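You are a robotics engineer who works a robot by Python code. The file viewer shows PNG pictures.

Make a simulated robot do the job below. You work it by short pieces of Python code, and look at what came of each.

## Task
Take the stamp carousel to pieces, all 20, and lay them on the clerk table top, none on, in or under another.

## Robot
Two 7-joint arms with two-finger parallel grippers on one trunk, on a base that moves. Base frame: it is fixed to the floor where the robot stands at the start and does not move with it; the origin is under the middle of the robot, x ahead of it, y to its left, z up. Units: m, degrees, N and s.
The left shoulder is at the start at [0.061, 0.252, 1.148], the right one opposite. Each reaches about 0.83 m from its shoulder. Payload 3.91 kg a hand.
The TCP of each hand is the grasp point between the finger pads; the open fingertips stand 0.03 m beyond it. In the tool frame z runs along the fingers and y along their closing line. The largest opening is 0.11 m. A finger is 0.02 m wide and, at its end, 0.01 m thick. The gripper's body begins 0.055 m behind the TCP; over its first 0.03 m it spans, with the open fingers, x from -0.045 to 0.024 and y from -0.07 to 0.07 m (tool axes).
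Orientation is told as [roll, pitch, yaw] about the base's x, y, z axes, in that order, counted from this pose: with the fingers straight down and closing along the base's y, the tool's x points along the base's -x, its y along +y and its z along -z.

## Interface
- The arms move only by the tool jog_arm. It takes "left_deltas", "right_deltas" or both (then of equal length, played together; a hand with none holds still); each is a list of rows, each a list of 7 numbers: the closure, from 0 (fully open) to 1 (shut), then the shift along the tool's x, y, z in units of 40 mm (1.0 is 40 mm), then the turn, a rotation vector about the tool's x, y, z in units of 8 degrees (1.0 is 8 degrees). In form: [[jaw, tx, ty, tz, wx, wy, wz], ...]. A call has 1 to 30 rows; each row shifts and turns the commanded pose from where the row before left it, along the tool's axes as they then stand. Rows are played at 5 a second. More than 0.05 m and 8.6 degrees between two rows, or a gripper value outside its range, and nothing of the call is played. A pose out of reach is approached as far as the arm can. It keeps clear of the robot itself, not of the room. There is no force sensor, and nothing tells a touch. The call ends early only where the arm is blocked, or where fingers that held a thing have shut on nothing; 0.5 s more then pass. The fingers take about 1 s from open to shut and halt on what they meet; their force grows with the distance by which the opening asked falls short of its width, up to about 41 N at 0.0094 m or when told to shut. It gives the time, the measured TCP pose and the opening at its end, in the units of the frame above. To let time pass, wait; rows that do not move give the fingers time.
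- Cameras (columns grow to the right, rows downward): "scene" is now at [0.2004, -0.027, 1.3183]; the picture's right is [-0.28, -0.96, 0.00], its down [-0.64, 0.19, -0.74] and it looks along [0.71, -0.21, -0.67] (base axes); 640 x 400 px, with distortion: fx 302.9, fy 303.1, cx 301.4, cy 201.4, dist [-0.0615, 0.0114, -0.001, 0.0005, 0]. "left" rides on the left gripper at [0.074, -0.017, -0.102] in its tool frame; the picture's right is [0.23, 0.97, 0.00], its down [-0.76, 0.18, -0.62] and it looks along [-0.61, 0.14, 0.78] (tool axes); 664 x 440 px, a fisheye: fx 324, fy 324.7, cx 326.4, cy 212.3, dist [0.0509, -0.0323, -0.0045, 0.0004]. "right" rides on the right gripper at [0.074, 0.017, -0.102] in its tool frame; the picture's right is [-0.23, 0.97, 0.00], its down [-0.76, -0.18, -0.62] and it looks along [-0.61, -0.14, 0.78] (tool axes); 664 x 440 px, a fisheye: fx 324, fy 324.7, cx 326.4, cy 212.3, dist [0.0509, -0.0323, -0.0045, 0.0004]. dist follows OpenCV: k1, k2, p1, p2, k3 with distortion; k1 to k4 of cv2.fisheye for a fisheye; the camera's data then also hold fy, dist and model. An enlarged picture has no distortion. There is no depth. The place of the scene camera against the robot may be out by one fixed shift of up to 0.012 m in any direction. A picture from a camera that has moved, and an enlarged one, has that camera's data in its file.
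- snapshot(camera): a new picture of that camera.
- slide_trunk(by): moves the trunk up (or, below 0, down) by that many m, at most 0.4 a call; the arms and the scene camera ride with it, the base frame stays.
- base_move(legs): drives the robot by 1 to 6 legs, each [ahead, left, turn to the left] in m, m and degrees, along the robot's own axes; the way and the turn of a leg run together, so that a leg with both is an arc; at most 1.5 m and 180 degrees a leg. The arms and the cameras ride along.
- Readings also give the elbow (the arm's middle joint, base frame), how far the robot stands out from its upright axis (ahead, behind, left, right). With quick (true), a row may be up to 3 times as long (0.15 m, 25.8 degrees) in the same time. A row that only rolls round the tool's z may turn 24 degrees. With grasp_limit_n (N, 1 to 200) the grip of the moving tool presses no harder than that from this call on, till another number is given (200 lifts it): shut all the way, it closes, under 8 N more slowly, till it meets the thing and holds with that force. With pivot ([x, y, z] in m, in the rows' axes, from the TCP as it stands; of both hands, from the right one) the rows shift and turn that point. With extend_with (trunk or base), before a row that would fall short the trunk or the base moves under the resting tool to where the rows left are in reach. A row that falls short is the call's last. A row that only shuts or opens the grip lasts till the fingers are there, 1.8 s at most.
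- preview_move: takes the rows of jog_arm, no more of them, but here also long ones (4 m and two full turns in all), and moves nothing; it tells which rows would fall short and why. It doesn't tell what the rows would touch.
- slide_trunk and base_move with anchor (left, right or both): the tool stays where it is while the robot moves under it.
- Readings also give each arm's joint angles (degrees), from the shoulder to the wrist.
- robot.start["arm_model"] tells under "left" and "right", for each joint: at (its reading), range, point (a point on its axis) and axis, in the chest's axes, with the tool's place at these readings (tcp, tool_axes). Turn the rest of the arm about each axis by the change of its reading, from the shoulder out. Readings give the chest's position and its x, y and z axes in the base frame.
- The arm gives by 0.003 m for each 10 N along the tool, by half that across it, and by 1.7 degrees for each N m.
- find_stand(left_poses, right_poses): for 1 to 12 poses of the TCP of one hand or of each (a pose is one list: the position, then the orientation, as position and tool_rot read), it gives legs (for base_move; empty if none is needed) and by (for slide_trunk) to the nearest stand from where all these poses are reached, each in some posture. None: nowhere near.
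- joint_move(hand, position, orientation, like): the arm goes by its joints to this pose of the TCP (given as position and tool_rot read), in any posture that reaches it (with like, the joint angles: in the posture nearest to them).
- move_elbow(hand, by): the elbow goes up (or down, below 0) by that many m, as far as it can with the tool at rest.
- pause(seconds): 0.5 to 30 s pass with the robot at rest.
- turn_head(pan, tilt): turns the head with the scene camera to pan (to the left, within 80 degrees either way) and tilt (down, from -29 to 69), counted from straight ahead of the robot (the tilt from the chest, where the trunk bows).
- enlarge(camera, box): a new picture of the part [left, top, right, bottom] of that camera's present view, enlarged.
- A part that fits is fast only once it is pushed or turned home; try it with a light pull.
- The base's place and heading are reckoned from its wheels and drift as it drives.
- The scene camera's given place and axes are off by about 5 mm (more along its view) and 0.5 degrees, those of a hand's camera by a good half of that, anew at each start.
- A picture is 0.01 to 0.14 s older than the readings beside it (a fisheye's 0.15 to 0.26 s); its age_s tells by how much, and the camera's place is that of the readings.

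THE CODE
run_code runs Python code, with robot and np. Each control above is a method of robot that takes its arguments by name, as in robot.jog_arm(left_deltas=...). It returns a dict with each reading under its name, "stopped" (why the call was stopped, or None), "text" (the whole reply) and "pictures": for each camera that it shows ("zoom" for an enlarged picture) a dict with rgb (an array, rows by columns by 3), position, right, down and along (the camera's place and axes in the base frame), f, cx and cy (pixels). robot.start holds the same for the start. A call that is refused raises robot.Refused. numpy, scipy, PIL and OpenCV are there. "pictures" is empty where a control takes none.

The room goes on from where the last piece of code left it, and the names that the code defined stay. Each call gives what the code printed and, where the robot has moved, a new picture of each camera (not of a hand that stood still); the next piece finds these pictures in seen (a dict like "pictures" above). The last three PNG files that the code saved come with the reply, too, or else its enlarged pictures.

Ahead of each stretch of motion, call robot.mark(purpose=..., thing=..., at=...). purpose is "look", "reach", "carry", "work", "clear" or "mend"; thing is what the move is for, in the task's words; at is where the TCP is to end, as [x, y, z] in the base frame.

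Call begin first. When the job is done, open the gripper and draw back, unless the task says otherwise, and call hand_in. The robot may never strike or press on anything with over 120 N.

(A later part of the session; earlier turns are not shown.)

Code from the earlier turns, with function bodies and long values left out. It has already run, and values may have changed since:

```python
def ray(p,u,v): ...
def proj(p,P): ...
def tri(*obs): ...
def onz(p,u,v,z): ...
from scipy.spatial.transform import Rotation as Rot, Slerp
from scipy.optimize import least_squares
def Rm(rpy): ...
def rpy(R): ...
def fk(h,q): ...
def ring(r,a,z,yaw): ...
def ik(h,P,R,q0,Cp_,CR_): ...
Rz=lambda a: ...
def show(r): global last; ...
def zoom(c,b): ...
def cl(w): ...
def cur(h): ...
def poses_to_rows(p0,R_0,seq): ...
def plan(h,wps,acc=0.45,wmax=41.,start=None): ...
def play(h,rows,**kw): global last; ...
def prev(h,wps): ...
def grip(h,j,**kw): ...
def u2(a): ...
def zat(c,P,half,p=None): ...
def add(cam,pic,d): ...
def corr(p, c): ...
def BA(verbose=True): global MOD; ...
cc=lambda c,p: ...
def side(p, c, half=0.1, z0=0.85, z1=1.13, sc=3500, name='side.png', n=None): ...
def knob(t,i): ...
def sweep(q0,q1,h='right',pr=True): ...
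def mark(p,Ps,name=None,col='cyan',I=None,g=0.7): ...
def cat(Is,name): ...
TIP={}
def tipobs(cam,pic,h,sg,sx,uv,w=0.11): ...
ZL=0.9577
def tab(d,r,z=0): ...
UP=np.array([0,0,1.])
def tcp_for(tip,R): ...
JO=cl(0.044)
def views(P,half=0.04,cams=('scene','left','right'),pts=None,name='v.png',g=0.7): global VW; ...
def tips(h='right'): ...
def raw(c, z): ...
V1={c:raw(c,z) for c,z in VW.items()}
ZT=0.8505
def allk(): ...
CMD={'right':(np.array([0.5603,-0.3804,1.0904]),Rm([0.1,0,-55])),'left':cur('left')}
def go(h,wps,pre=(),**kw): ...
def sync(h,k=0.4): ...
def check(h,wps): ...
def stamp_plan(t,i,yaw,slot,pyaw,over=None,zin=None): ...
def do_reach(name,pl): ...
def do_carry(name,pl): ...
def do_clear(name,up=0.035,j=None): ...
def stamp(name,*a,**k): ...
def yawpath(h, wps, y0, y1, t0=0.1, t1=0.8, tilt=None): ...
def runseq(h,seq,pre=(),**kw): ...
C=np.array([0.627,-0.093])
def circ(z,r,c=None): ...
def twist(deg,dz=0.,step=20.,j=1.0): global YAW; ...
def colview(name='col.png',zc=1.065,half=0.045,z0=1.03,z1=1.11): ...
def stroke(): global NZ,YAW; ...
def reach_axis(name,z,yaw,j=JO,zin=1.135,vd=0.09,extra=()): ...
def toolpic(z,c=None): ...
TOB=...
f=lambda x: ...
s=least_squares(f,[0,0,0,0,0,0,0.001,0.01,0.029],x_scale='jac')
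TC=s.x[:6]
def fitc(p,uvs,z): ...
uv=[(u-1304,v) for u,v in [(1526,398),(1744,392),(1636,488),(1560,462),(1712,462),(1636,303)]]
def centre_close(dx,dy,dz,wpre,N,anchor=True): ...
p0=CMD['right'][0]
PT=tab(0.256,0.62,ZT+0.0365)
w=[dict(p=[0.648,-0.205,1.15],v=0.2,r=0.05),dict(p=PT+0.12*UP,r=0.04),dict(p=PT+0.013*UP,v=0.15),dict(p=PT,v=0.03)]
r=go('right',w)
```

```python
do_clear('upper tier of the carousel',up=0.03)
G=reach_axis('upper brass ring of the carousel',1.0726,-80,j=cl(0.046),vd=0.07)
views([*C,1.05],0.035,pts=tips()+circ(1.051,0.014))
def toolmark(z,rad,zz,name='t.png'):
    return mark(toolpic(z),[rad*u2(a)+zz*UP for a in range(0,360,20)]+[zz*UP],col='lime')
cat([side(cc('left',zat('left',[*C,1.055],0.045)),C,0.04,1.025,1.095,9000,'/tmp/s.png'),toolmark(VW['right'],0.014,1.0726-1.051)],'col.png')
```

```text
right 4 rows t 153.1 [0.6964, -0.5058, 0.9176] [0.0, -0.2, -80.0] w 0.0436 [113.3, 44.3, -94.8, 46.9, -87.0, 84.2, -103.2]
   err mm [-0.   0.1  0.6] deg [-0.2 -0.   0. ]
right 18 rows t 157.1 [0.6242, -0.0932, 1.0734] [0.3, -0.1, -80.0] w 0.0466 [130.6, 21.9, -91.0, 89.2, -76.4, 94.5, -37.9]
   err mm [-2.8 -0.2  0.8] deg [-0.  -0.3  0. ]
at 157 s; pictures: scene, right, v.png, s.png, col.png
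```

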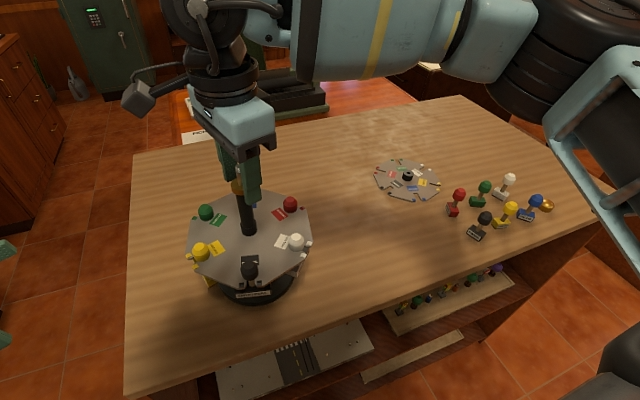

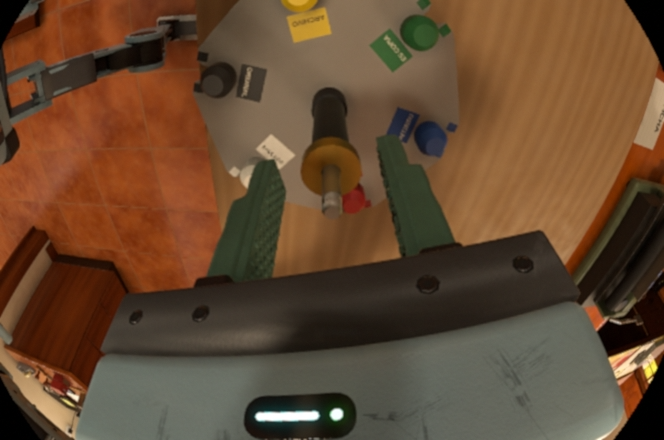

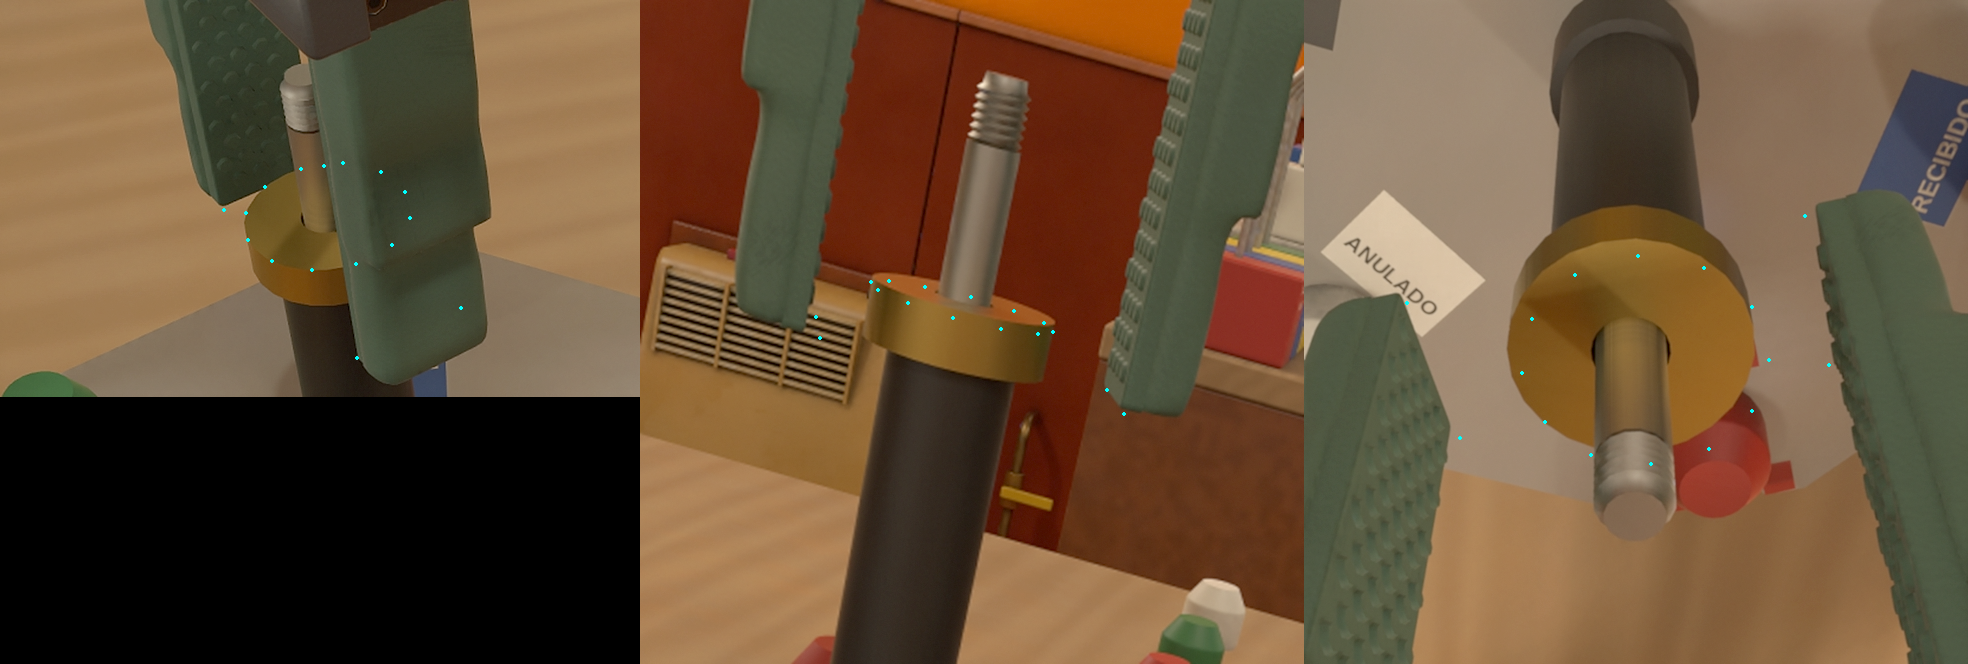

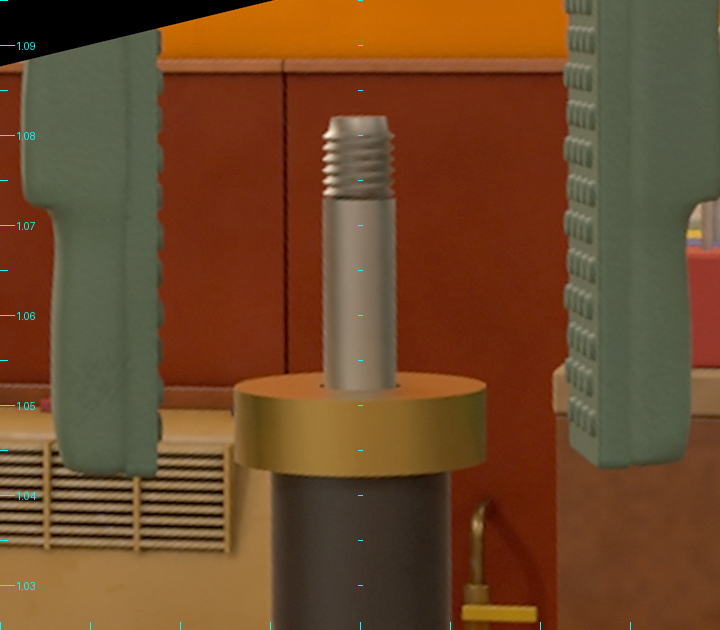

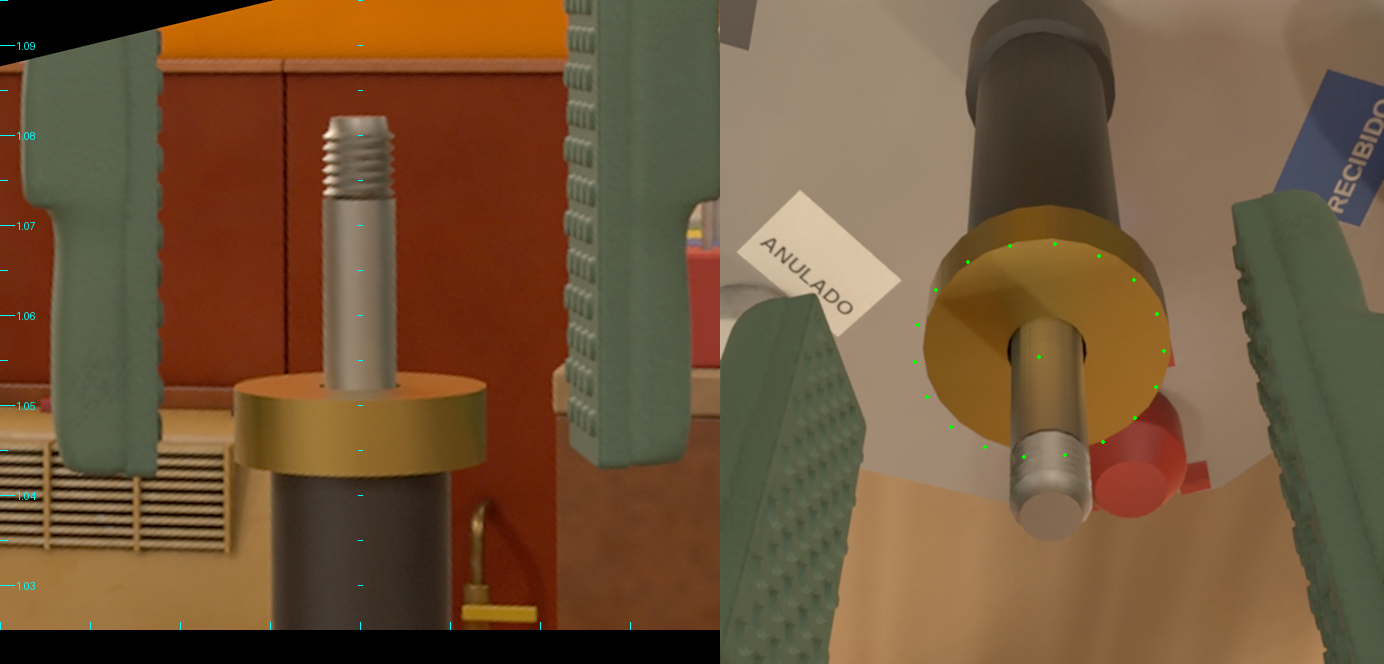

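```python
r=centre_close(0,0.0008,0,0.038,15)
assert 0.025<r['right_grip_width']<0.030
PW=tab(0.205,0.485,ZT+0.0292)
robot.mark(purpose='carry',thing='upper brass ring of the carousel',at=[float(x) for x in PW])
r=go('right',[dict(p=CMD['right'][0]+0.051*UP,v=0.06)])
def col2(z0=0.95,z1=1.125):
    zc=(z0+z1)/2
    cat([side(cc('left',zat('left',[*C,zc],(z1-z0)*0.55)),C,0.06,z0,z1,660/(z1-z0),'/tmp/s.jpg'),mark(cc('right',zat('right',cur('right')[0]+cur('right')[1][:,2]*0.02,0.05)),tips())],'col.png')
col2()
```

```text
right 2 rows t 159.0 [0.6257, -0.0927, 1.0737] [0.2, 0.0, -80.1] w 0.0274 [130.6, 21.7, -91.0, 88.8, -76.4, 94.6, -38.2]
  cmd [ 0.6267 -0.0929  1.0729]
right 5 rows t 160.5 [0.6247, -0.0923, 1.1256] [0.2, 0.0, -80.1] w 0.0274 [134.5, 20.3, -88.1, 84.5, -73.1, 99.7, -39.7]
   err mm [-2.2  0.7  1.7] deg [ 0.1 -0.1 -0.1]
at 160 s; pictures: scene, right, col.png
```

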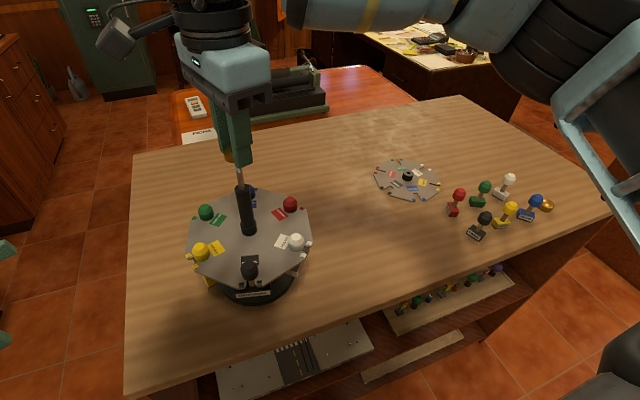

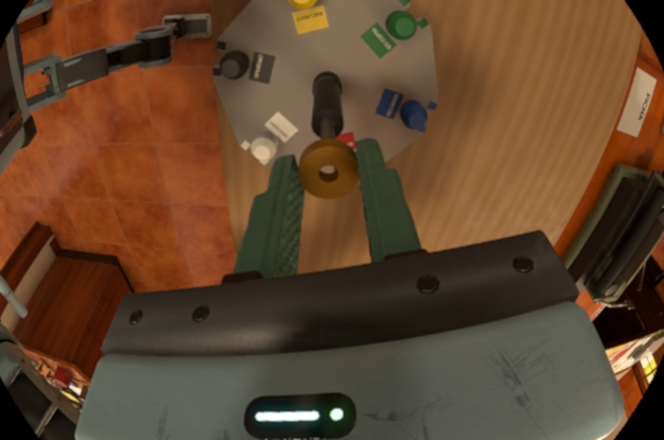

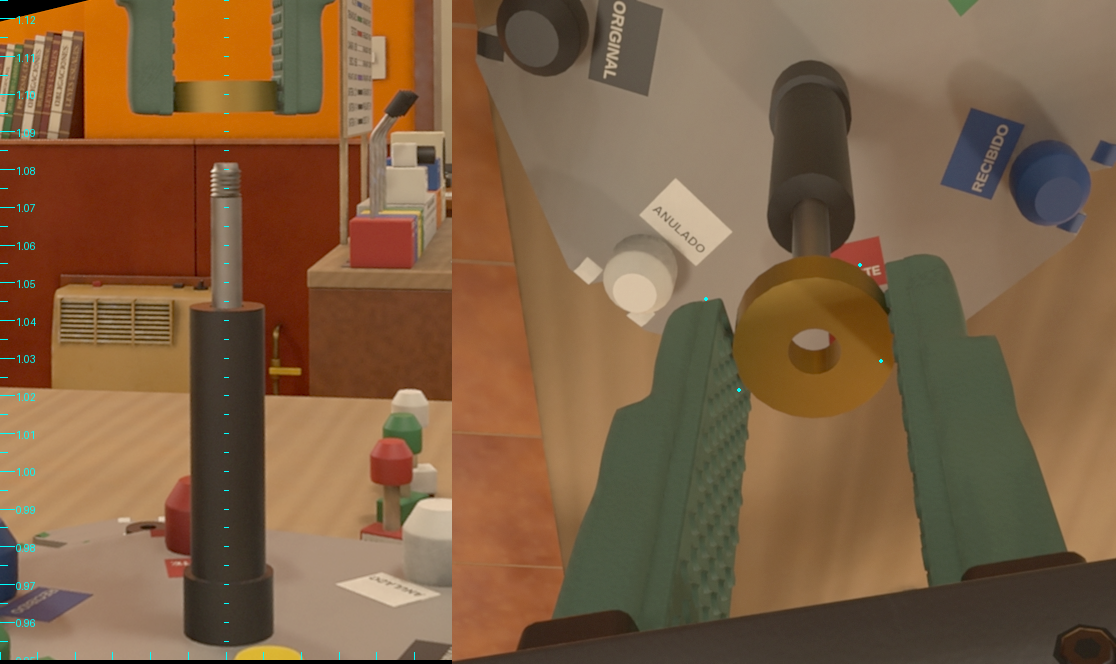

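```python
sync('right',0.3)
w=[dict(p=[0.642,-0.2,1.125],r=0.05),dict(p=PW+0.10*UP,r=0.05),dict(p=PW+0.012*UP,v=0.15),dict(p=PW,v=0.03)]
check('right',w);r=go('right',w)
views(PW-0.025*UP,0.035,cams=('scene','right'),pts=tips(),name='put.png')
do_clear('upper brass ring of the carousel',up=0.025,j=cl(0.044))
G=reach_axis('upper sleeve of the carousel',1.048,-80,j=cl(0.042),vd=0.12)
cat([side(cc('left',zat('left',[*C,1.045],0.055)),C,0.04,1.0,1.095,6900,'/tmp/s.jpg'),toolmark(zat('right',[*C,1.043],0.035),0.01,1.048-1.043)],'col.png')
```

```text
right 15 rows t 163.7 [0.6641, -0.3645, 0.8804] [0.3, 0.0, -80.1] w 0.0274 [111.9, 47.5, -97.8, 79.1, -90.6, 78.9, -73.8]
   err mm [1.6 1.1 0.7] deg [ 0.1 -0.1 -0.1]
right 4 rows t 165.7 [0.6627, -0.3653, 0.9055] [0.3, -0.1, -80.1] w 0.0443 [114.1, 48.2, -96.7, 80.3, -89.8, 81.8, -73.6]
   err mm [0.2 0.3 0.8] deg [-0.  -0.2 -0.1]
right 15 rows t 169.1 [0.6283, -0.0936, 1.0484] [-0.1, 0.1, -80.0] w 0.0414 [127.9, 21.8, -91.8, 89.2, -78.5, 92.9, -38.2]
   err mm [ 1.3 -0.6  0.4] deg [0.1 0.1 0. ]
at 169 s; pictures: scene, right, put.png, col.png
```

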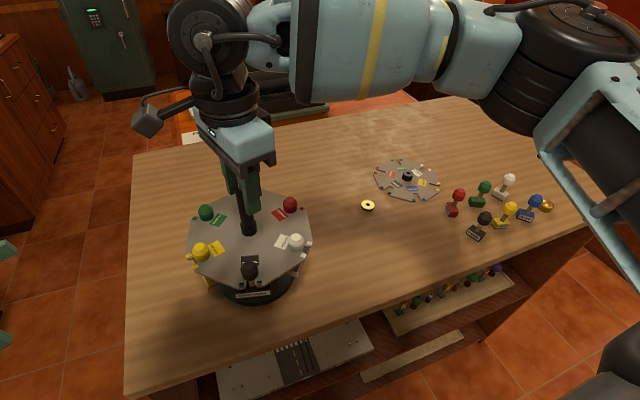

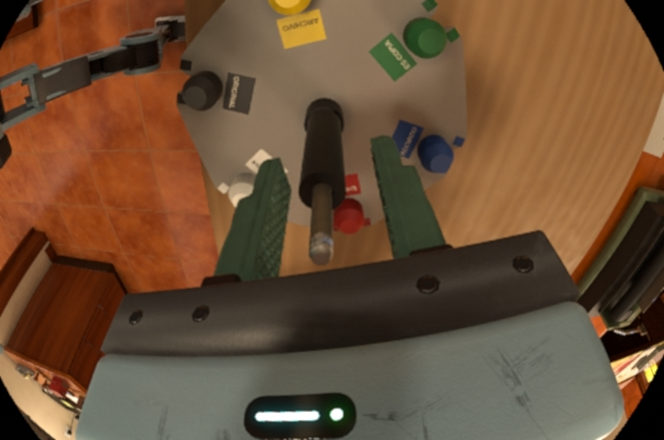

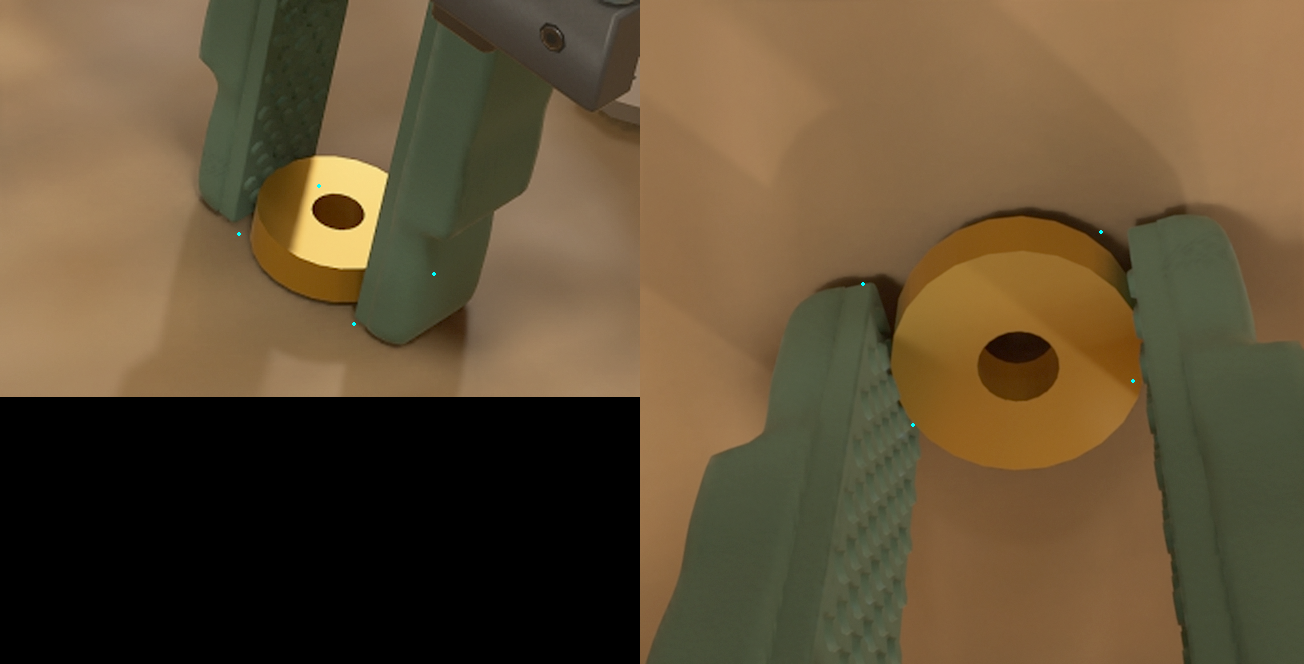

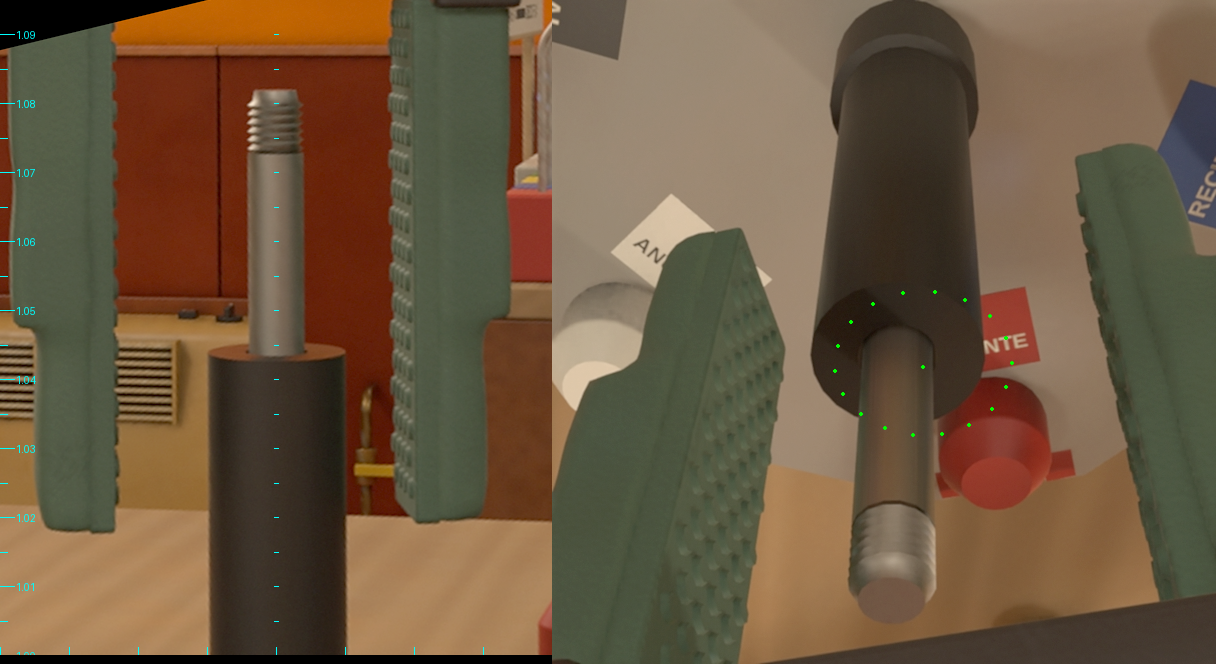

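```python
_sync=sync
def sync(h,k=0.4): _sync(h,0.08)
r=centre_close(0.001,-0.0028,0,0.030,15)
CMD['right'][0][:2]=C
assert 0.017<r['right_grip_width']<0.022
GZ=CMD['right'][0][2]
PS=tab(0.197,0.755,ZT+GZ-0.9733-0.0012)
robot.mark(purpose='carry',thing='upper sleeve of the carousel',at=[float(x) for x in PS])
w=[dict(p=CMD['right'][0]+0.122*UP,v=0.08)];check('right',w+[dict(p=PS+0.13*UP),dict(p=PS)])
r=go('right',w)
col2(0.95,1.13)
```

```text
right 2 rows t 171.4 [0.6241, -0.0929, 1.0474] [-0.1, 0.1, -80.1] w 0.0194 [127.9, 22.1, -91.7, 90.0, -78.4, 92.9, -37.6]
  cmd [ 0.6246 -0.0927  1.0482]
right 9 rows t 173.6 [0.6245, -0.0932, 1.1711] [0.0, 0.1, -80.1] w 0.0194 [140.1, 18.6, -88.8, 79.4, -68.4, 102.7, -42.1]
   err mm [-2.5 -0.2  0.9] deg [ 0.1 -0.  -0.1]
at 174 s; pictures: scene, right, col.png
```

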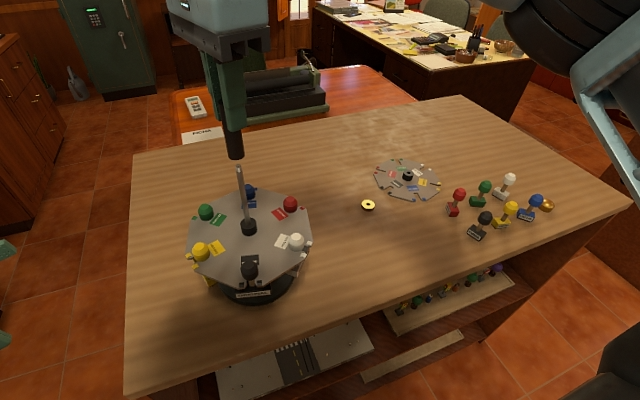

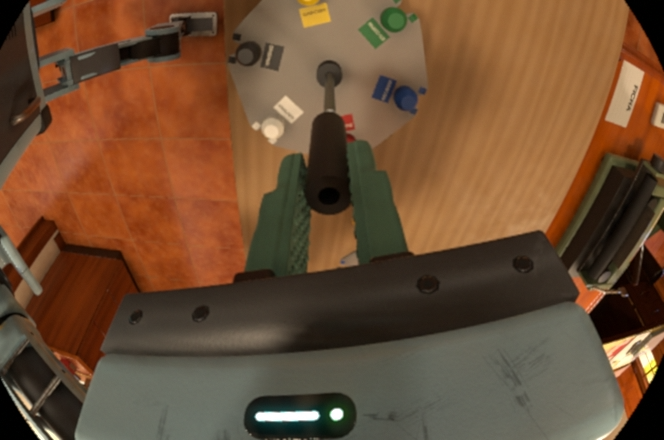

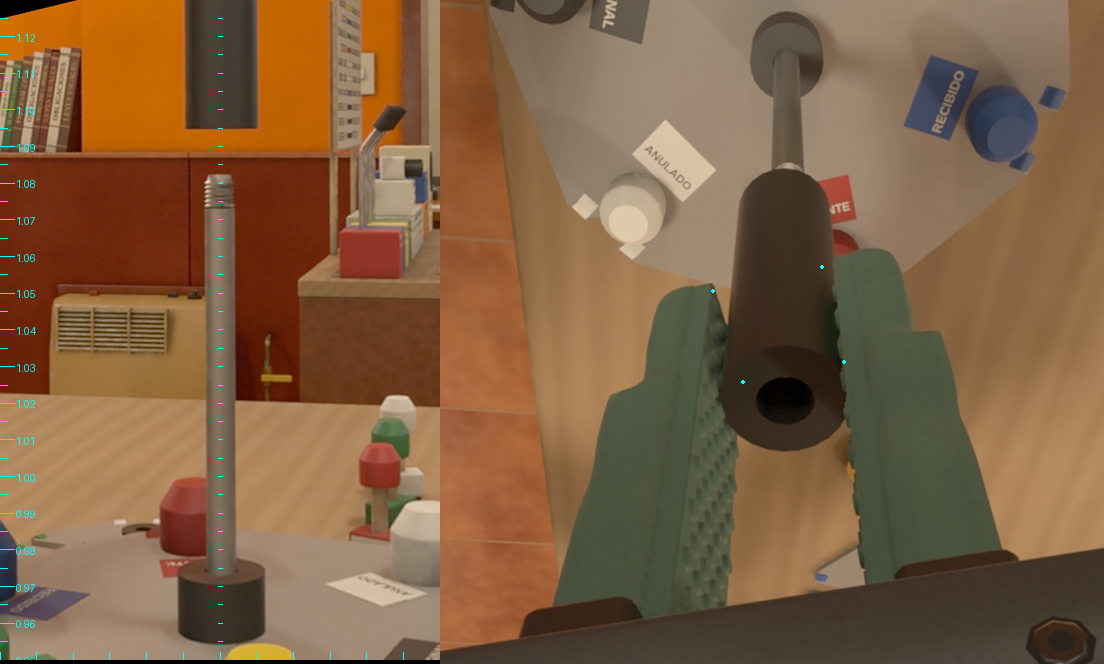

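```python
PS[2]-=0.0004
w=[dict(p=[0.628,-0.2,1.172],r=0.05),dict(p=PS+0.09*UP,r=0.04),dict(p=PS+0.012*UP,v=0.15),dict(p=PS,v=0.025)]
check('right',w);r=go('right',w)
views(PS-0.055*UP,0.04,cams=('scene','left','right'),pts=tips(),name='put.png')
def lowview():
    global LV
    LV={c:cc(c,zat(c,[*C,0.965],0.085 if c=='scene' else 0.105)) for c in('scene','left')}
    cat([mark(LV[c],allk()[6:]+[[*C,1.0815]]) for c in LV],'v.png')
lowview()
```

```text
right 20 rows t 178.0 [0.6201, -0.632, 0.9241] [-0.1, 0.1, -80.1] w 0.0194 [115.7, 55.3, -98.9, 41.4, -83.2, 84.2, -119.9]
   err mm [-1.1  0.6  0.3] deg [ 0.   0.1 -0.1]
at 178 s; pictures: scene, right, put.png, v.png
```

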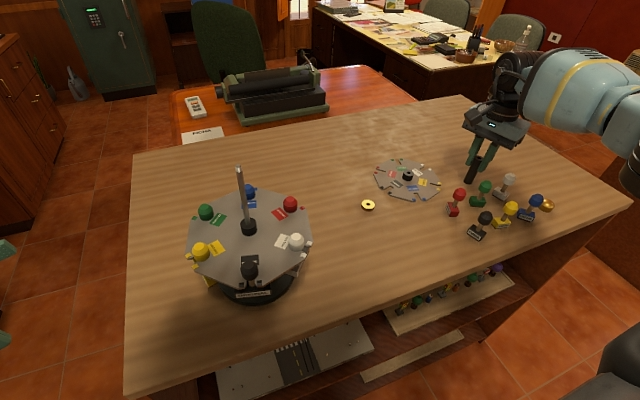

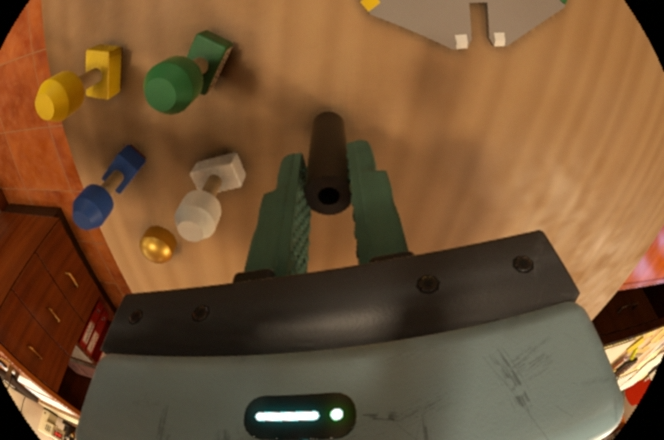

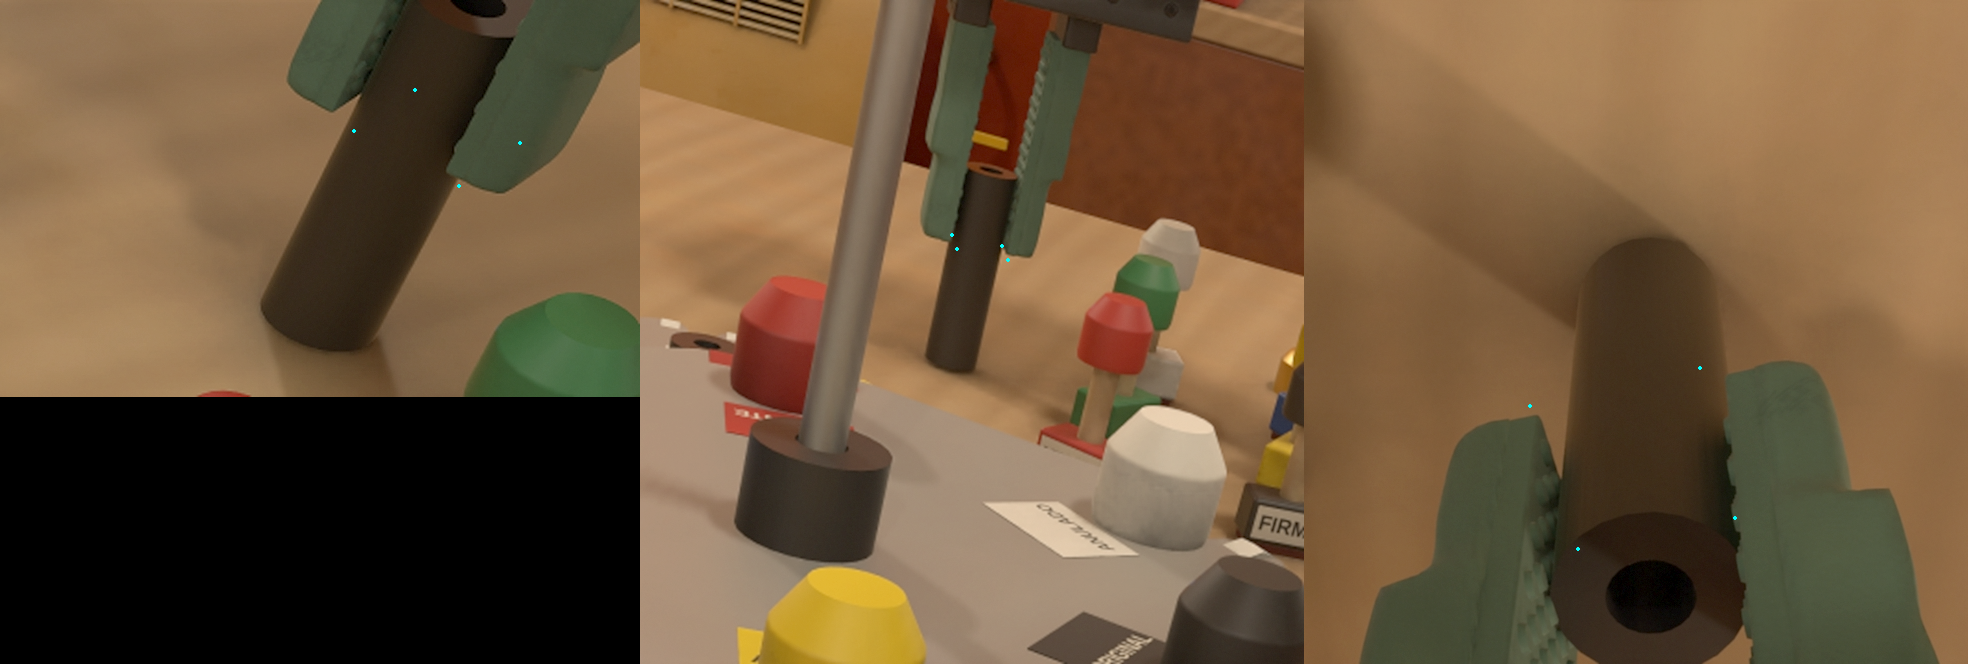

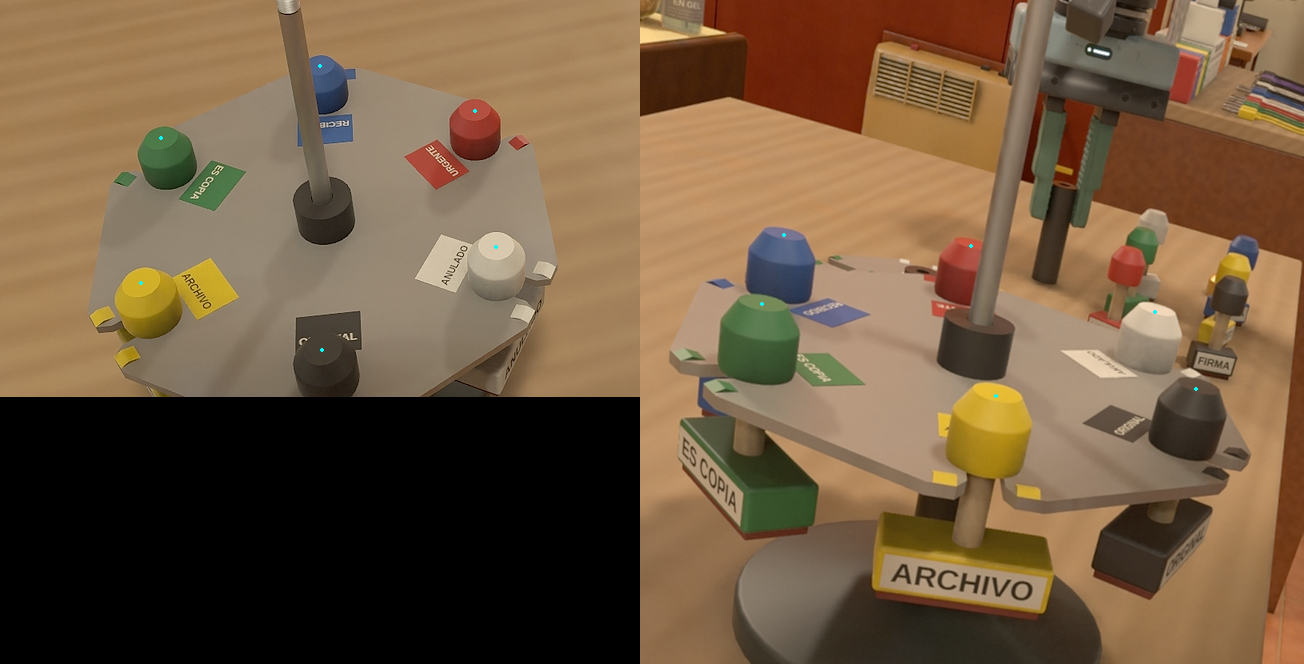

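```python
do_clear('upper sleeve of the carousel',up=0.042,j=cl(0.044))
BOX={'body':([-0.045,-0.07,-0.125],[0.024,0.07,-0.055]),'wrist':([-0.05,-0.05,-0.25],[0.05,0.05,-0.125]),'cam':([0.05,-0.012,-0.17],[0.125,0.046,-0.085]),'fing':([-0.011,-0.038,-0.055],[0.011,0.038,0.03])}
def clearance(seq,pts,extra=None,start=None):
    B=dict(BOX);B.update(extra or {});out={}
    s=[start or CMD['right']]+[(a,b) for a,b,c in seq];ps=[]
    for (p0,R_0),(p1,R_1) in zip(s[:-1],s[1:]):
        rv=Rot.from_matrix(R_0.T@R_1).as_rotvec()
        for t in(0.25,.5,.75,1): ps.append((p0+t*(p1-p0),R_0@Rot.from_rotvec(rv*t).as_matrix()))
    for n,(lo,hi) in B.items():
        out[n]=round(float(min(np.linalg.norm(np.maximum(0,np.maximum(np.array(lo)-(pts-p)@R,(pts-p)@R-np.array(hi))),axis=1).min() for p,R in ps)),3)
    return out
ROD=np.array([[*C,z] for z in np.linspace(0.88,1.082,40)])
def lower_plan(i,yaw,slot,pyaw,via_in,via_out,zin):
    K,a=knob('L',i);Rg=Rm([0,0,yaw]);Rp=Rm([0,0,pyaw]);G=np.array([K[0],K[1],ZL+0.0318]);p0=CMD['right'][0]
    w1=[dict(p=p0+0.018*UP,R=CMD['right'][1],r=0.017)]+[dict(p=v,R=None,r=0.05) for v in via_in]+[dict(p=[G[0],G[1],zin],R=Rg,j=JO,r=0.022),dict(p=G+0.02*UP,v=0.15),dict(p=G,v=0.08)]
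    Pp=tab(*slot,ZT+0.0435+0.0318-0.001);O=G+0.009*UP+0.044*u2(a)
    w2=[dict(p=G+0.008*UP,v=0.05,r=0.004),dict(p=O,R=Rg,v=0.09,r=0.008)]+[dict(p=v(O) if callable(v) else v,R=(Rg if k==0 else None),r=0.04) for k,v in enumerate(via_out)]
    w2+=[dict(p=Pp+0.10*UP,R=Rp,r=0.03),dict(p=Pp+0.012*UP,v=0.16),dict(p=Pp,v=0.035)]
    s1=plan('right',w1,start=CMD['right'])[1];s2=plan('right',w2,start=(G,Rg))[1]
    oth=np.array([knob('L',k)[0]-d*UP for k in LEFT if k!=i for d in(0,0.015)]+[[5,5,5]])
    st={'stamp':([-0.028,-0.028,0.055],[0.028,0.028,0.076])}
    print('rod in',clearance(s1,ROD),'out',clearance(s2,ROD,st,(G,Rg)));print('knob axes in',clearance(s1,oth),'out',clearance(s2,oth,st,(G,Rg)),len(s1),len(s2))
    print('radius/bottom over plate',[(round(np.linalg.norm(p[:2]-C),3),round(p[2]-0.0753-ZL,3)) for p,_,_ in s2[2:16]].__repr__().replace('np.float64',''))
    return w1,w2,G,Pp
LEFT=[0,1,2,3,4,5]
def lower(name,i,pl):
    do_reach(name,pl)
    K=knob('L',i)[0];z=zat('right',K-0.012*UP,0.04);zl=zat('left',K-0.012*UP,0.045)
    cat([toolmark(z,0.0068,0.0115),mark(cc('left',zl),[K]+tips())],'g.png')
    do_carry(name,pl);do_clear(name);LEFT.remove(i);lowview()
pl=lower_plan(3,-65,(0.128,0.57),-100,[[0.715,-0.25,1.04]],[lambda O:O+[0.004,-0.002,0.06],[0.735,-0.23,1.06]],1.04)
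```

```text
right 4 rows t 179.7 [0.6189, -0.63, 0.9653] [-0.1, 0.1, -80.1] w 0.0431 [120.3, 56.2, -98.4, 42.9, -84.8, 88.8, -119.1]
   err mm [-2.3  2.6 -0.5] deg [ 0.   0.1 -0.1]
rod in {'body': 0.031, 'wrist': 0.033, 'cam': 0.043, 'fing': 0.047} out {'body': 0.031, 'wrist': 0.035, 'cam': 0.043, 'fing': 0.047, 'stamp': 0.038}
knob axes in {'body': 0.067, 'wrist': 0.139, 'cam': 0.097, 'fing': 0.038} out {'body': 0.069, 'wrist': 0.141, 'cam': 0.098, 'fing': 0.039, 'stamp': 0.052} 18 20
radius/bottom over plate [((0.11), (-0.035)), ((0.122), (-0.029)), ((0.124), (-0.007)), ((0.127), (0.017)), ((0.136), (0.026)), ((0.157), (0.026)), ((0.18), (0.024)), ((0.201), (0.018)), ((0.229), (0.012)), ((0.262), (0.006)), ((0.297), (0.0)), ((0.329), (-0.005)), ((0.347), (-0.019)), ((0.351), (-0.047))]
at 180 s; pictures: scene, right
```

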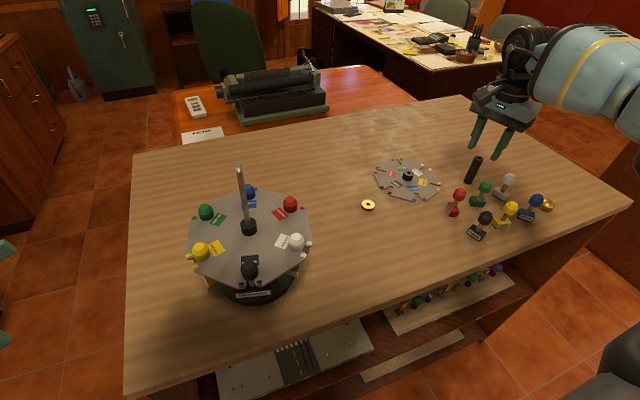

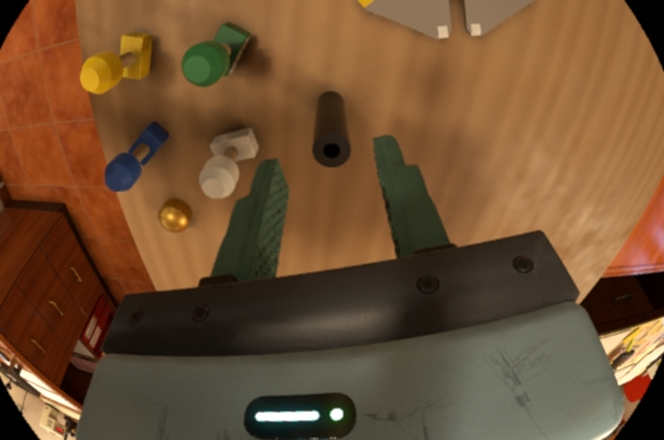

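```python
def raise_(pl,d):
    pl[2][2]+=d;pl[3][2]+=d;return pl
lower('stamp RECIBIDO',3,raise_(pl,0.001))
```

```text
right 18 rows t 183.7 [0.6989, -0.1193, 0.9916] [0.0, 0.1, -65.2] w 0.0431 [123.2, 17.8, -96.8, 72.2, -81.6, 87.9, -66.9]
   err mm [-1.2  0.1  1.1] deg [ 0.1  0.  -0.2]
right 1 rows t 186.0 [0.6989, -0.1194, 0.9916] [0.0, 0.1, -65.2] w 0.0214 [123.2, 17.8, -96.8, 72.2, -81.7, 87.9, -66.9]
right 20 rows t 190.3 [0.5734, -0.4408, 0.9281] [0.0, 0.1, -99.8] w 0.0214 [122.0, 67.4, -103.0, 96.5, -88.3, 82.4, -57.2]
   err mm [-2.2 -0.3  2.3] deg [ 0.1 -0.   0.2]
right 4 rows t 191.7 [0.5742, -0.439, 0.9605] [0.0, 0.1, -99.8] w 0.044 [124.8, 67.6, -100.7, 96.8, -86.8, 87.1, -57.1]
   err mm [-1.4  1.5 -0.3] deg [ 0.1 -0.   0.2]
at 192 s; pictures: scene, right, g.png, v.png
```

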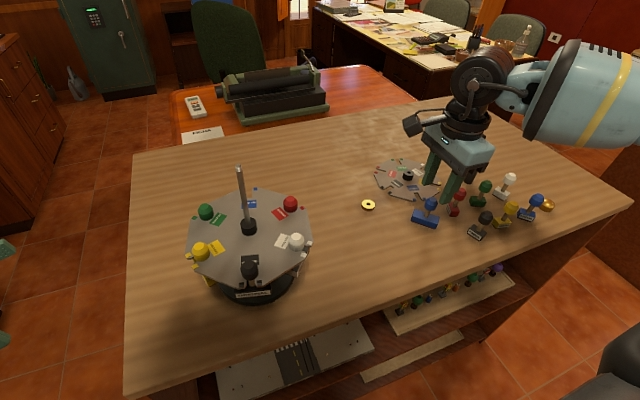

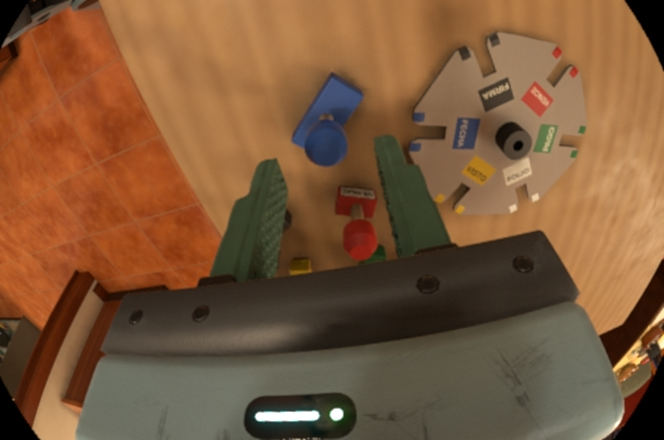

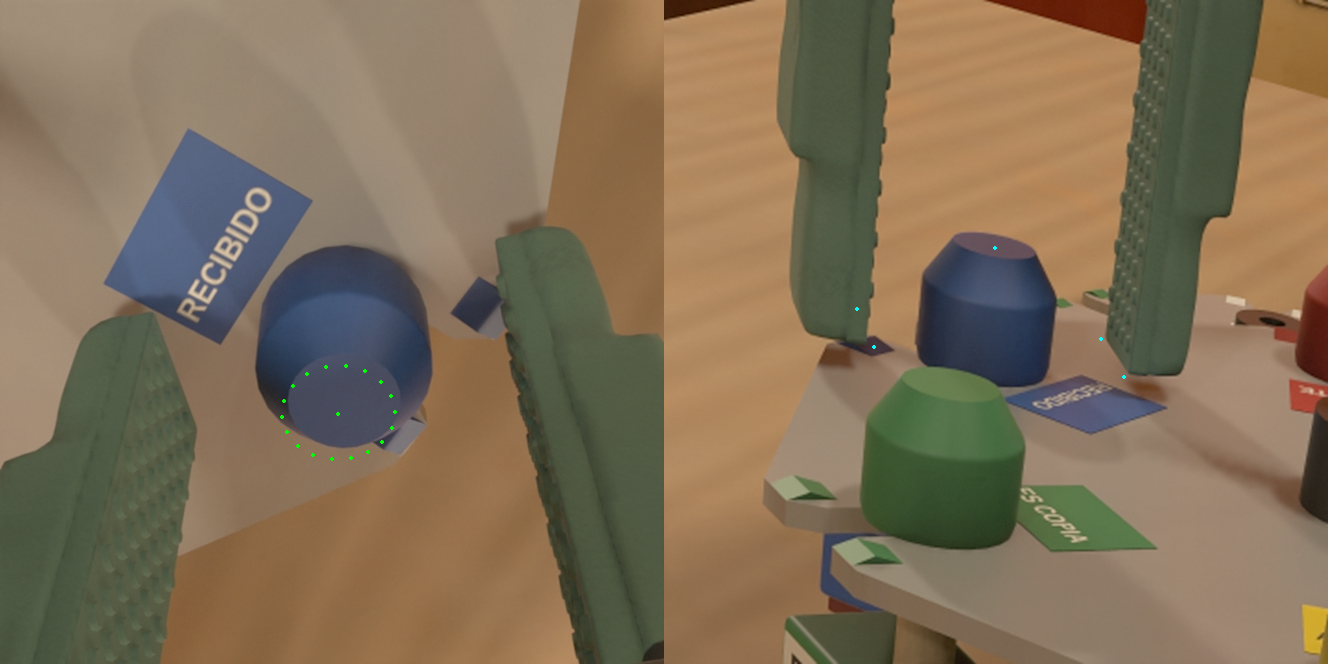

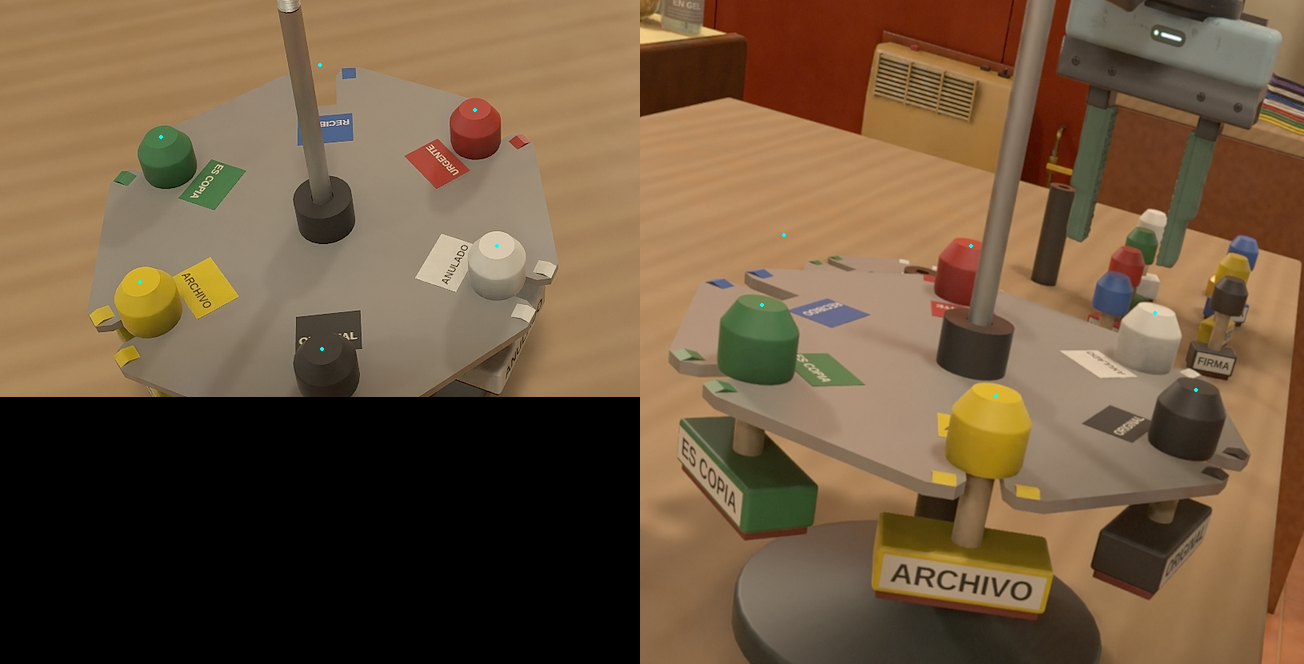

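```python
def safe(pl):
    G=pl[2];Rg=pl[0][-3]['R']
    a=clearance(plan('right',pl[0],start=CMD['right'])[1],ROD);b=clearance(plan('right',pl[1],start=(G,Rg))[1],ROD,{'stamp':([-0.028,-0.028,0.055],[0.028,0.028,0.076])},(G,Rg))
    assert min(list(a.values())+list(b.values()))>=0.022
    return pl
pl=lower_plan(0,-25,(0.058,0.57),-60,[[0.52,-0.2,1.04]],[lambda O:O+[-0.004,0.001,0.045],[0.485,-0.2,1.043]],1.04)
lower('stamp ORIGINAL',0,safe(pl))
```

```text
rod in {'body': 0.017, 'wrist': 0.043, 'cam': 0.109, 'fing': 0.055} out {'body': 0.033, 'wrist': 0.044, 'cam': 0.128, 'fing': 0.067, 'stamp': 0.05}
knob axes in {'body': 0.067, 'wrist': 0.137, 'cam': 0.125, 'fing': 0.032} out {'body': 0.068, 'wrist': 0.139, 'cam': 0.131, 'fing': 0.039, 'stamp': 0.036} 15 21
radius/bottom over plate [((0.109), (-0.035)), ((0.122), (-0.031)), ((0.124), (-0.012)), ((0.125), (0.006)), ((0.124), (0.01)), ((0.132), (0.01)), ((0.153), (0.01)), ((0.179), (0.009)), ((0.208), (0.006)), ((0.24), (0.003)), ((0.275), (-0.001)), ((0.313), (-0.004)), ((0.342), (-0.008)), ((0.357), (-0.023))]
Traceback (most recent call last):
  File "code56", line 8, in <module>
    lower('stamp ORIGINAL',0,safe(pl))
                             ~~~~^^^^
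  File "code56", line 5, in safe
    assert min(list(a.values())+list(b.values()))>=0.022
           ^^^^^^^^^^^^^^^^^^^^^^^^^^^^^^^^^^^^^^^^^^^^^
AssertionError
at 192 s; pictures: none, as the robot has not moved
```

```python
pl=lower_plan(0,-22,(0.058,0.57),-60,[[0.495,-0.15,1.04]],[lambda O:O+[-0.004,0.001,0.045],[0.485,-0.2,1.043]],1.04)
lower('stamp ORIGINAL',0,safe(pl))
```

```text
rod in {'body': 0.033, 'wrist': 0.043, 'cam': 0.114, 'fing': 0.067} out {'body': 0.033, 'wrist': 0.044, 'cam': 0.128, 'fing': 0.067, 'stamp': 0.05}
knob axes in {'body': 0.067, 'wrist': 0.138, 'cam': 0.12, 'fing': 0.039} out {'body': 0.068, 'wrist': 0.139, 'cam': 0.133, 'fing': 0.04, 'stamp': 0.036} 15 21
radius/bottom over plate [((0.109), (-0.035)), ((0.122), (-0.031)), ((0.124), (-0.012)), ((0.125), (0.006)), ((0.124), (0.01)), ((0.132), (0.01)), ((0.153), (0.01)), ((0.179), (0.009)), ((0.208), (0.006)), ((0.24), (0.003)), ((0.275), (-0.001)), ((0.313), (-0.004)), ((0.342), (-0.008)), ((0.357), (-0.023))]
right 15 rows t 195.1 [0.5514, -0.0648, 0.9913] [0.1, 0.0, -21.7] w 0.044 [124.6, 23.5, -94.7, 107.8, -82.6, 86.5, -80.3]
   err mm [-2.1  1.8  1.8] deg [ 0.1 -0.   0.3]
right 1 rows t 197.3 [0.5515, -0.0648, 0.9912] [0.2, 0.3, -21.7] w 0.0217 [124.5, 23.6, -94.6, 107.6, -82.4, 86.5, -80.6]
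right 21 rows t 201.8 [0.5052, -0.4319, 0.9268] [-0.1, 0.4, -60.1] w 0.0217 [121.5, 77.9, -101.9, 111.9, -90.8, 83.8, -91.9]
   err mm [-0.9 -0.1  2. ] deg [ 0.3  0.3 -0.1]
right 4 rows t 203.3 [0.5058, -0.4338, 0.9605] [0.0, 0.3, -60.1] w 0.0439 [124.0, 78.3, -98.7, 112.1, -88.3, 88.8, -92.1]
   err mm [-0.3 -2.   0.7] deg [ 0.3  0.1 -0.1]
at 203 s; pictures: scene, right, g.png, v.png
```

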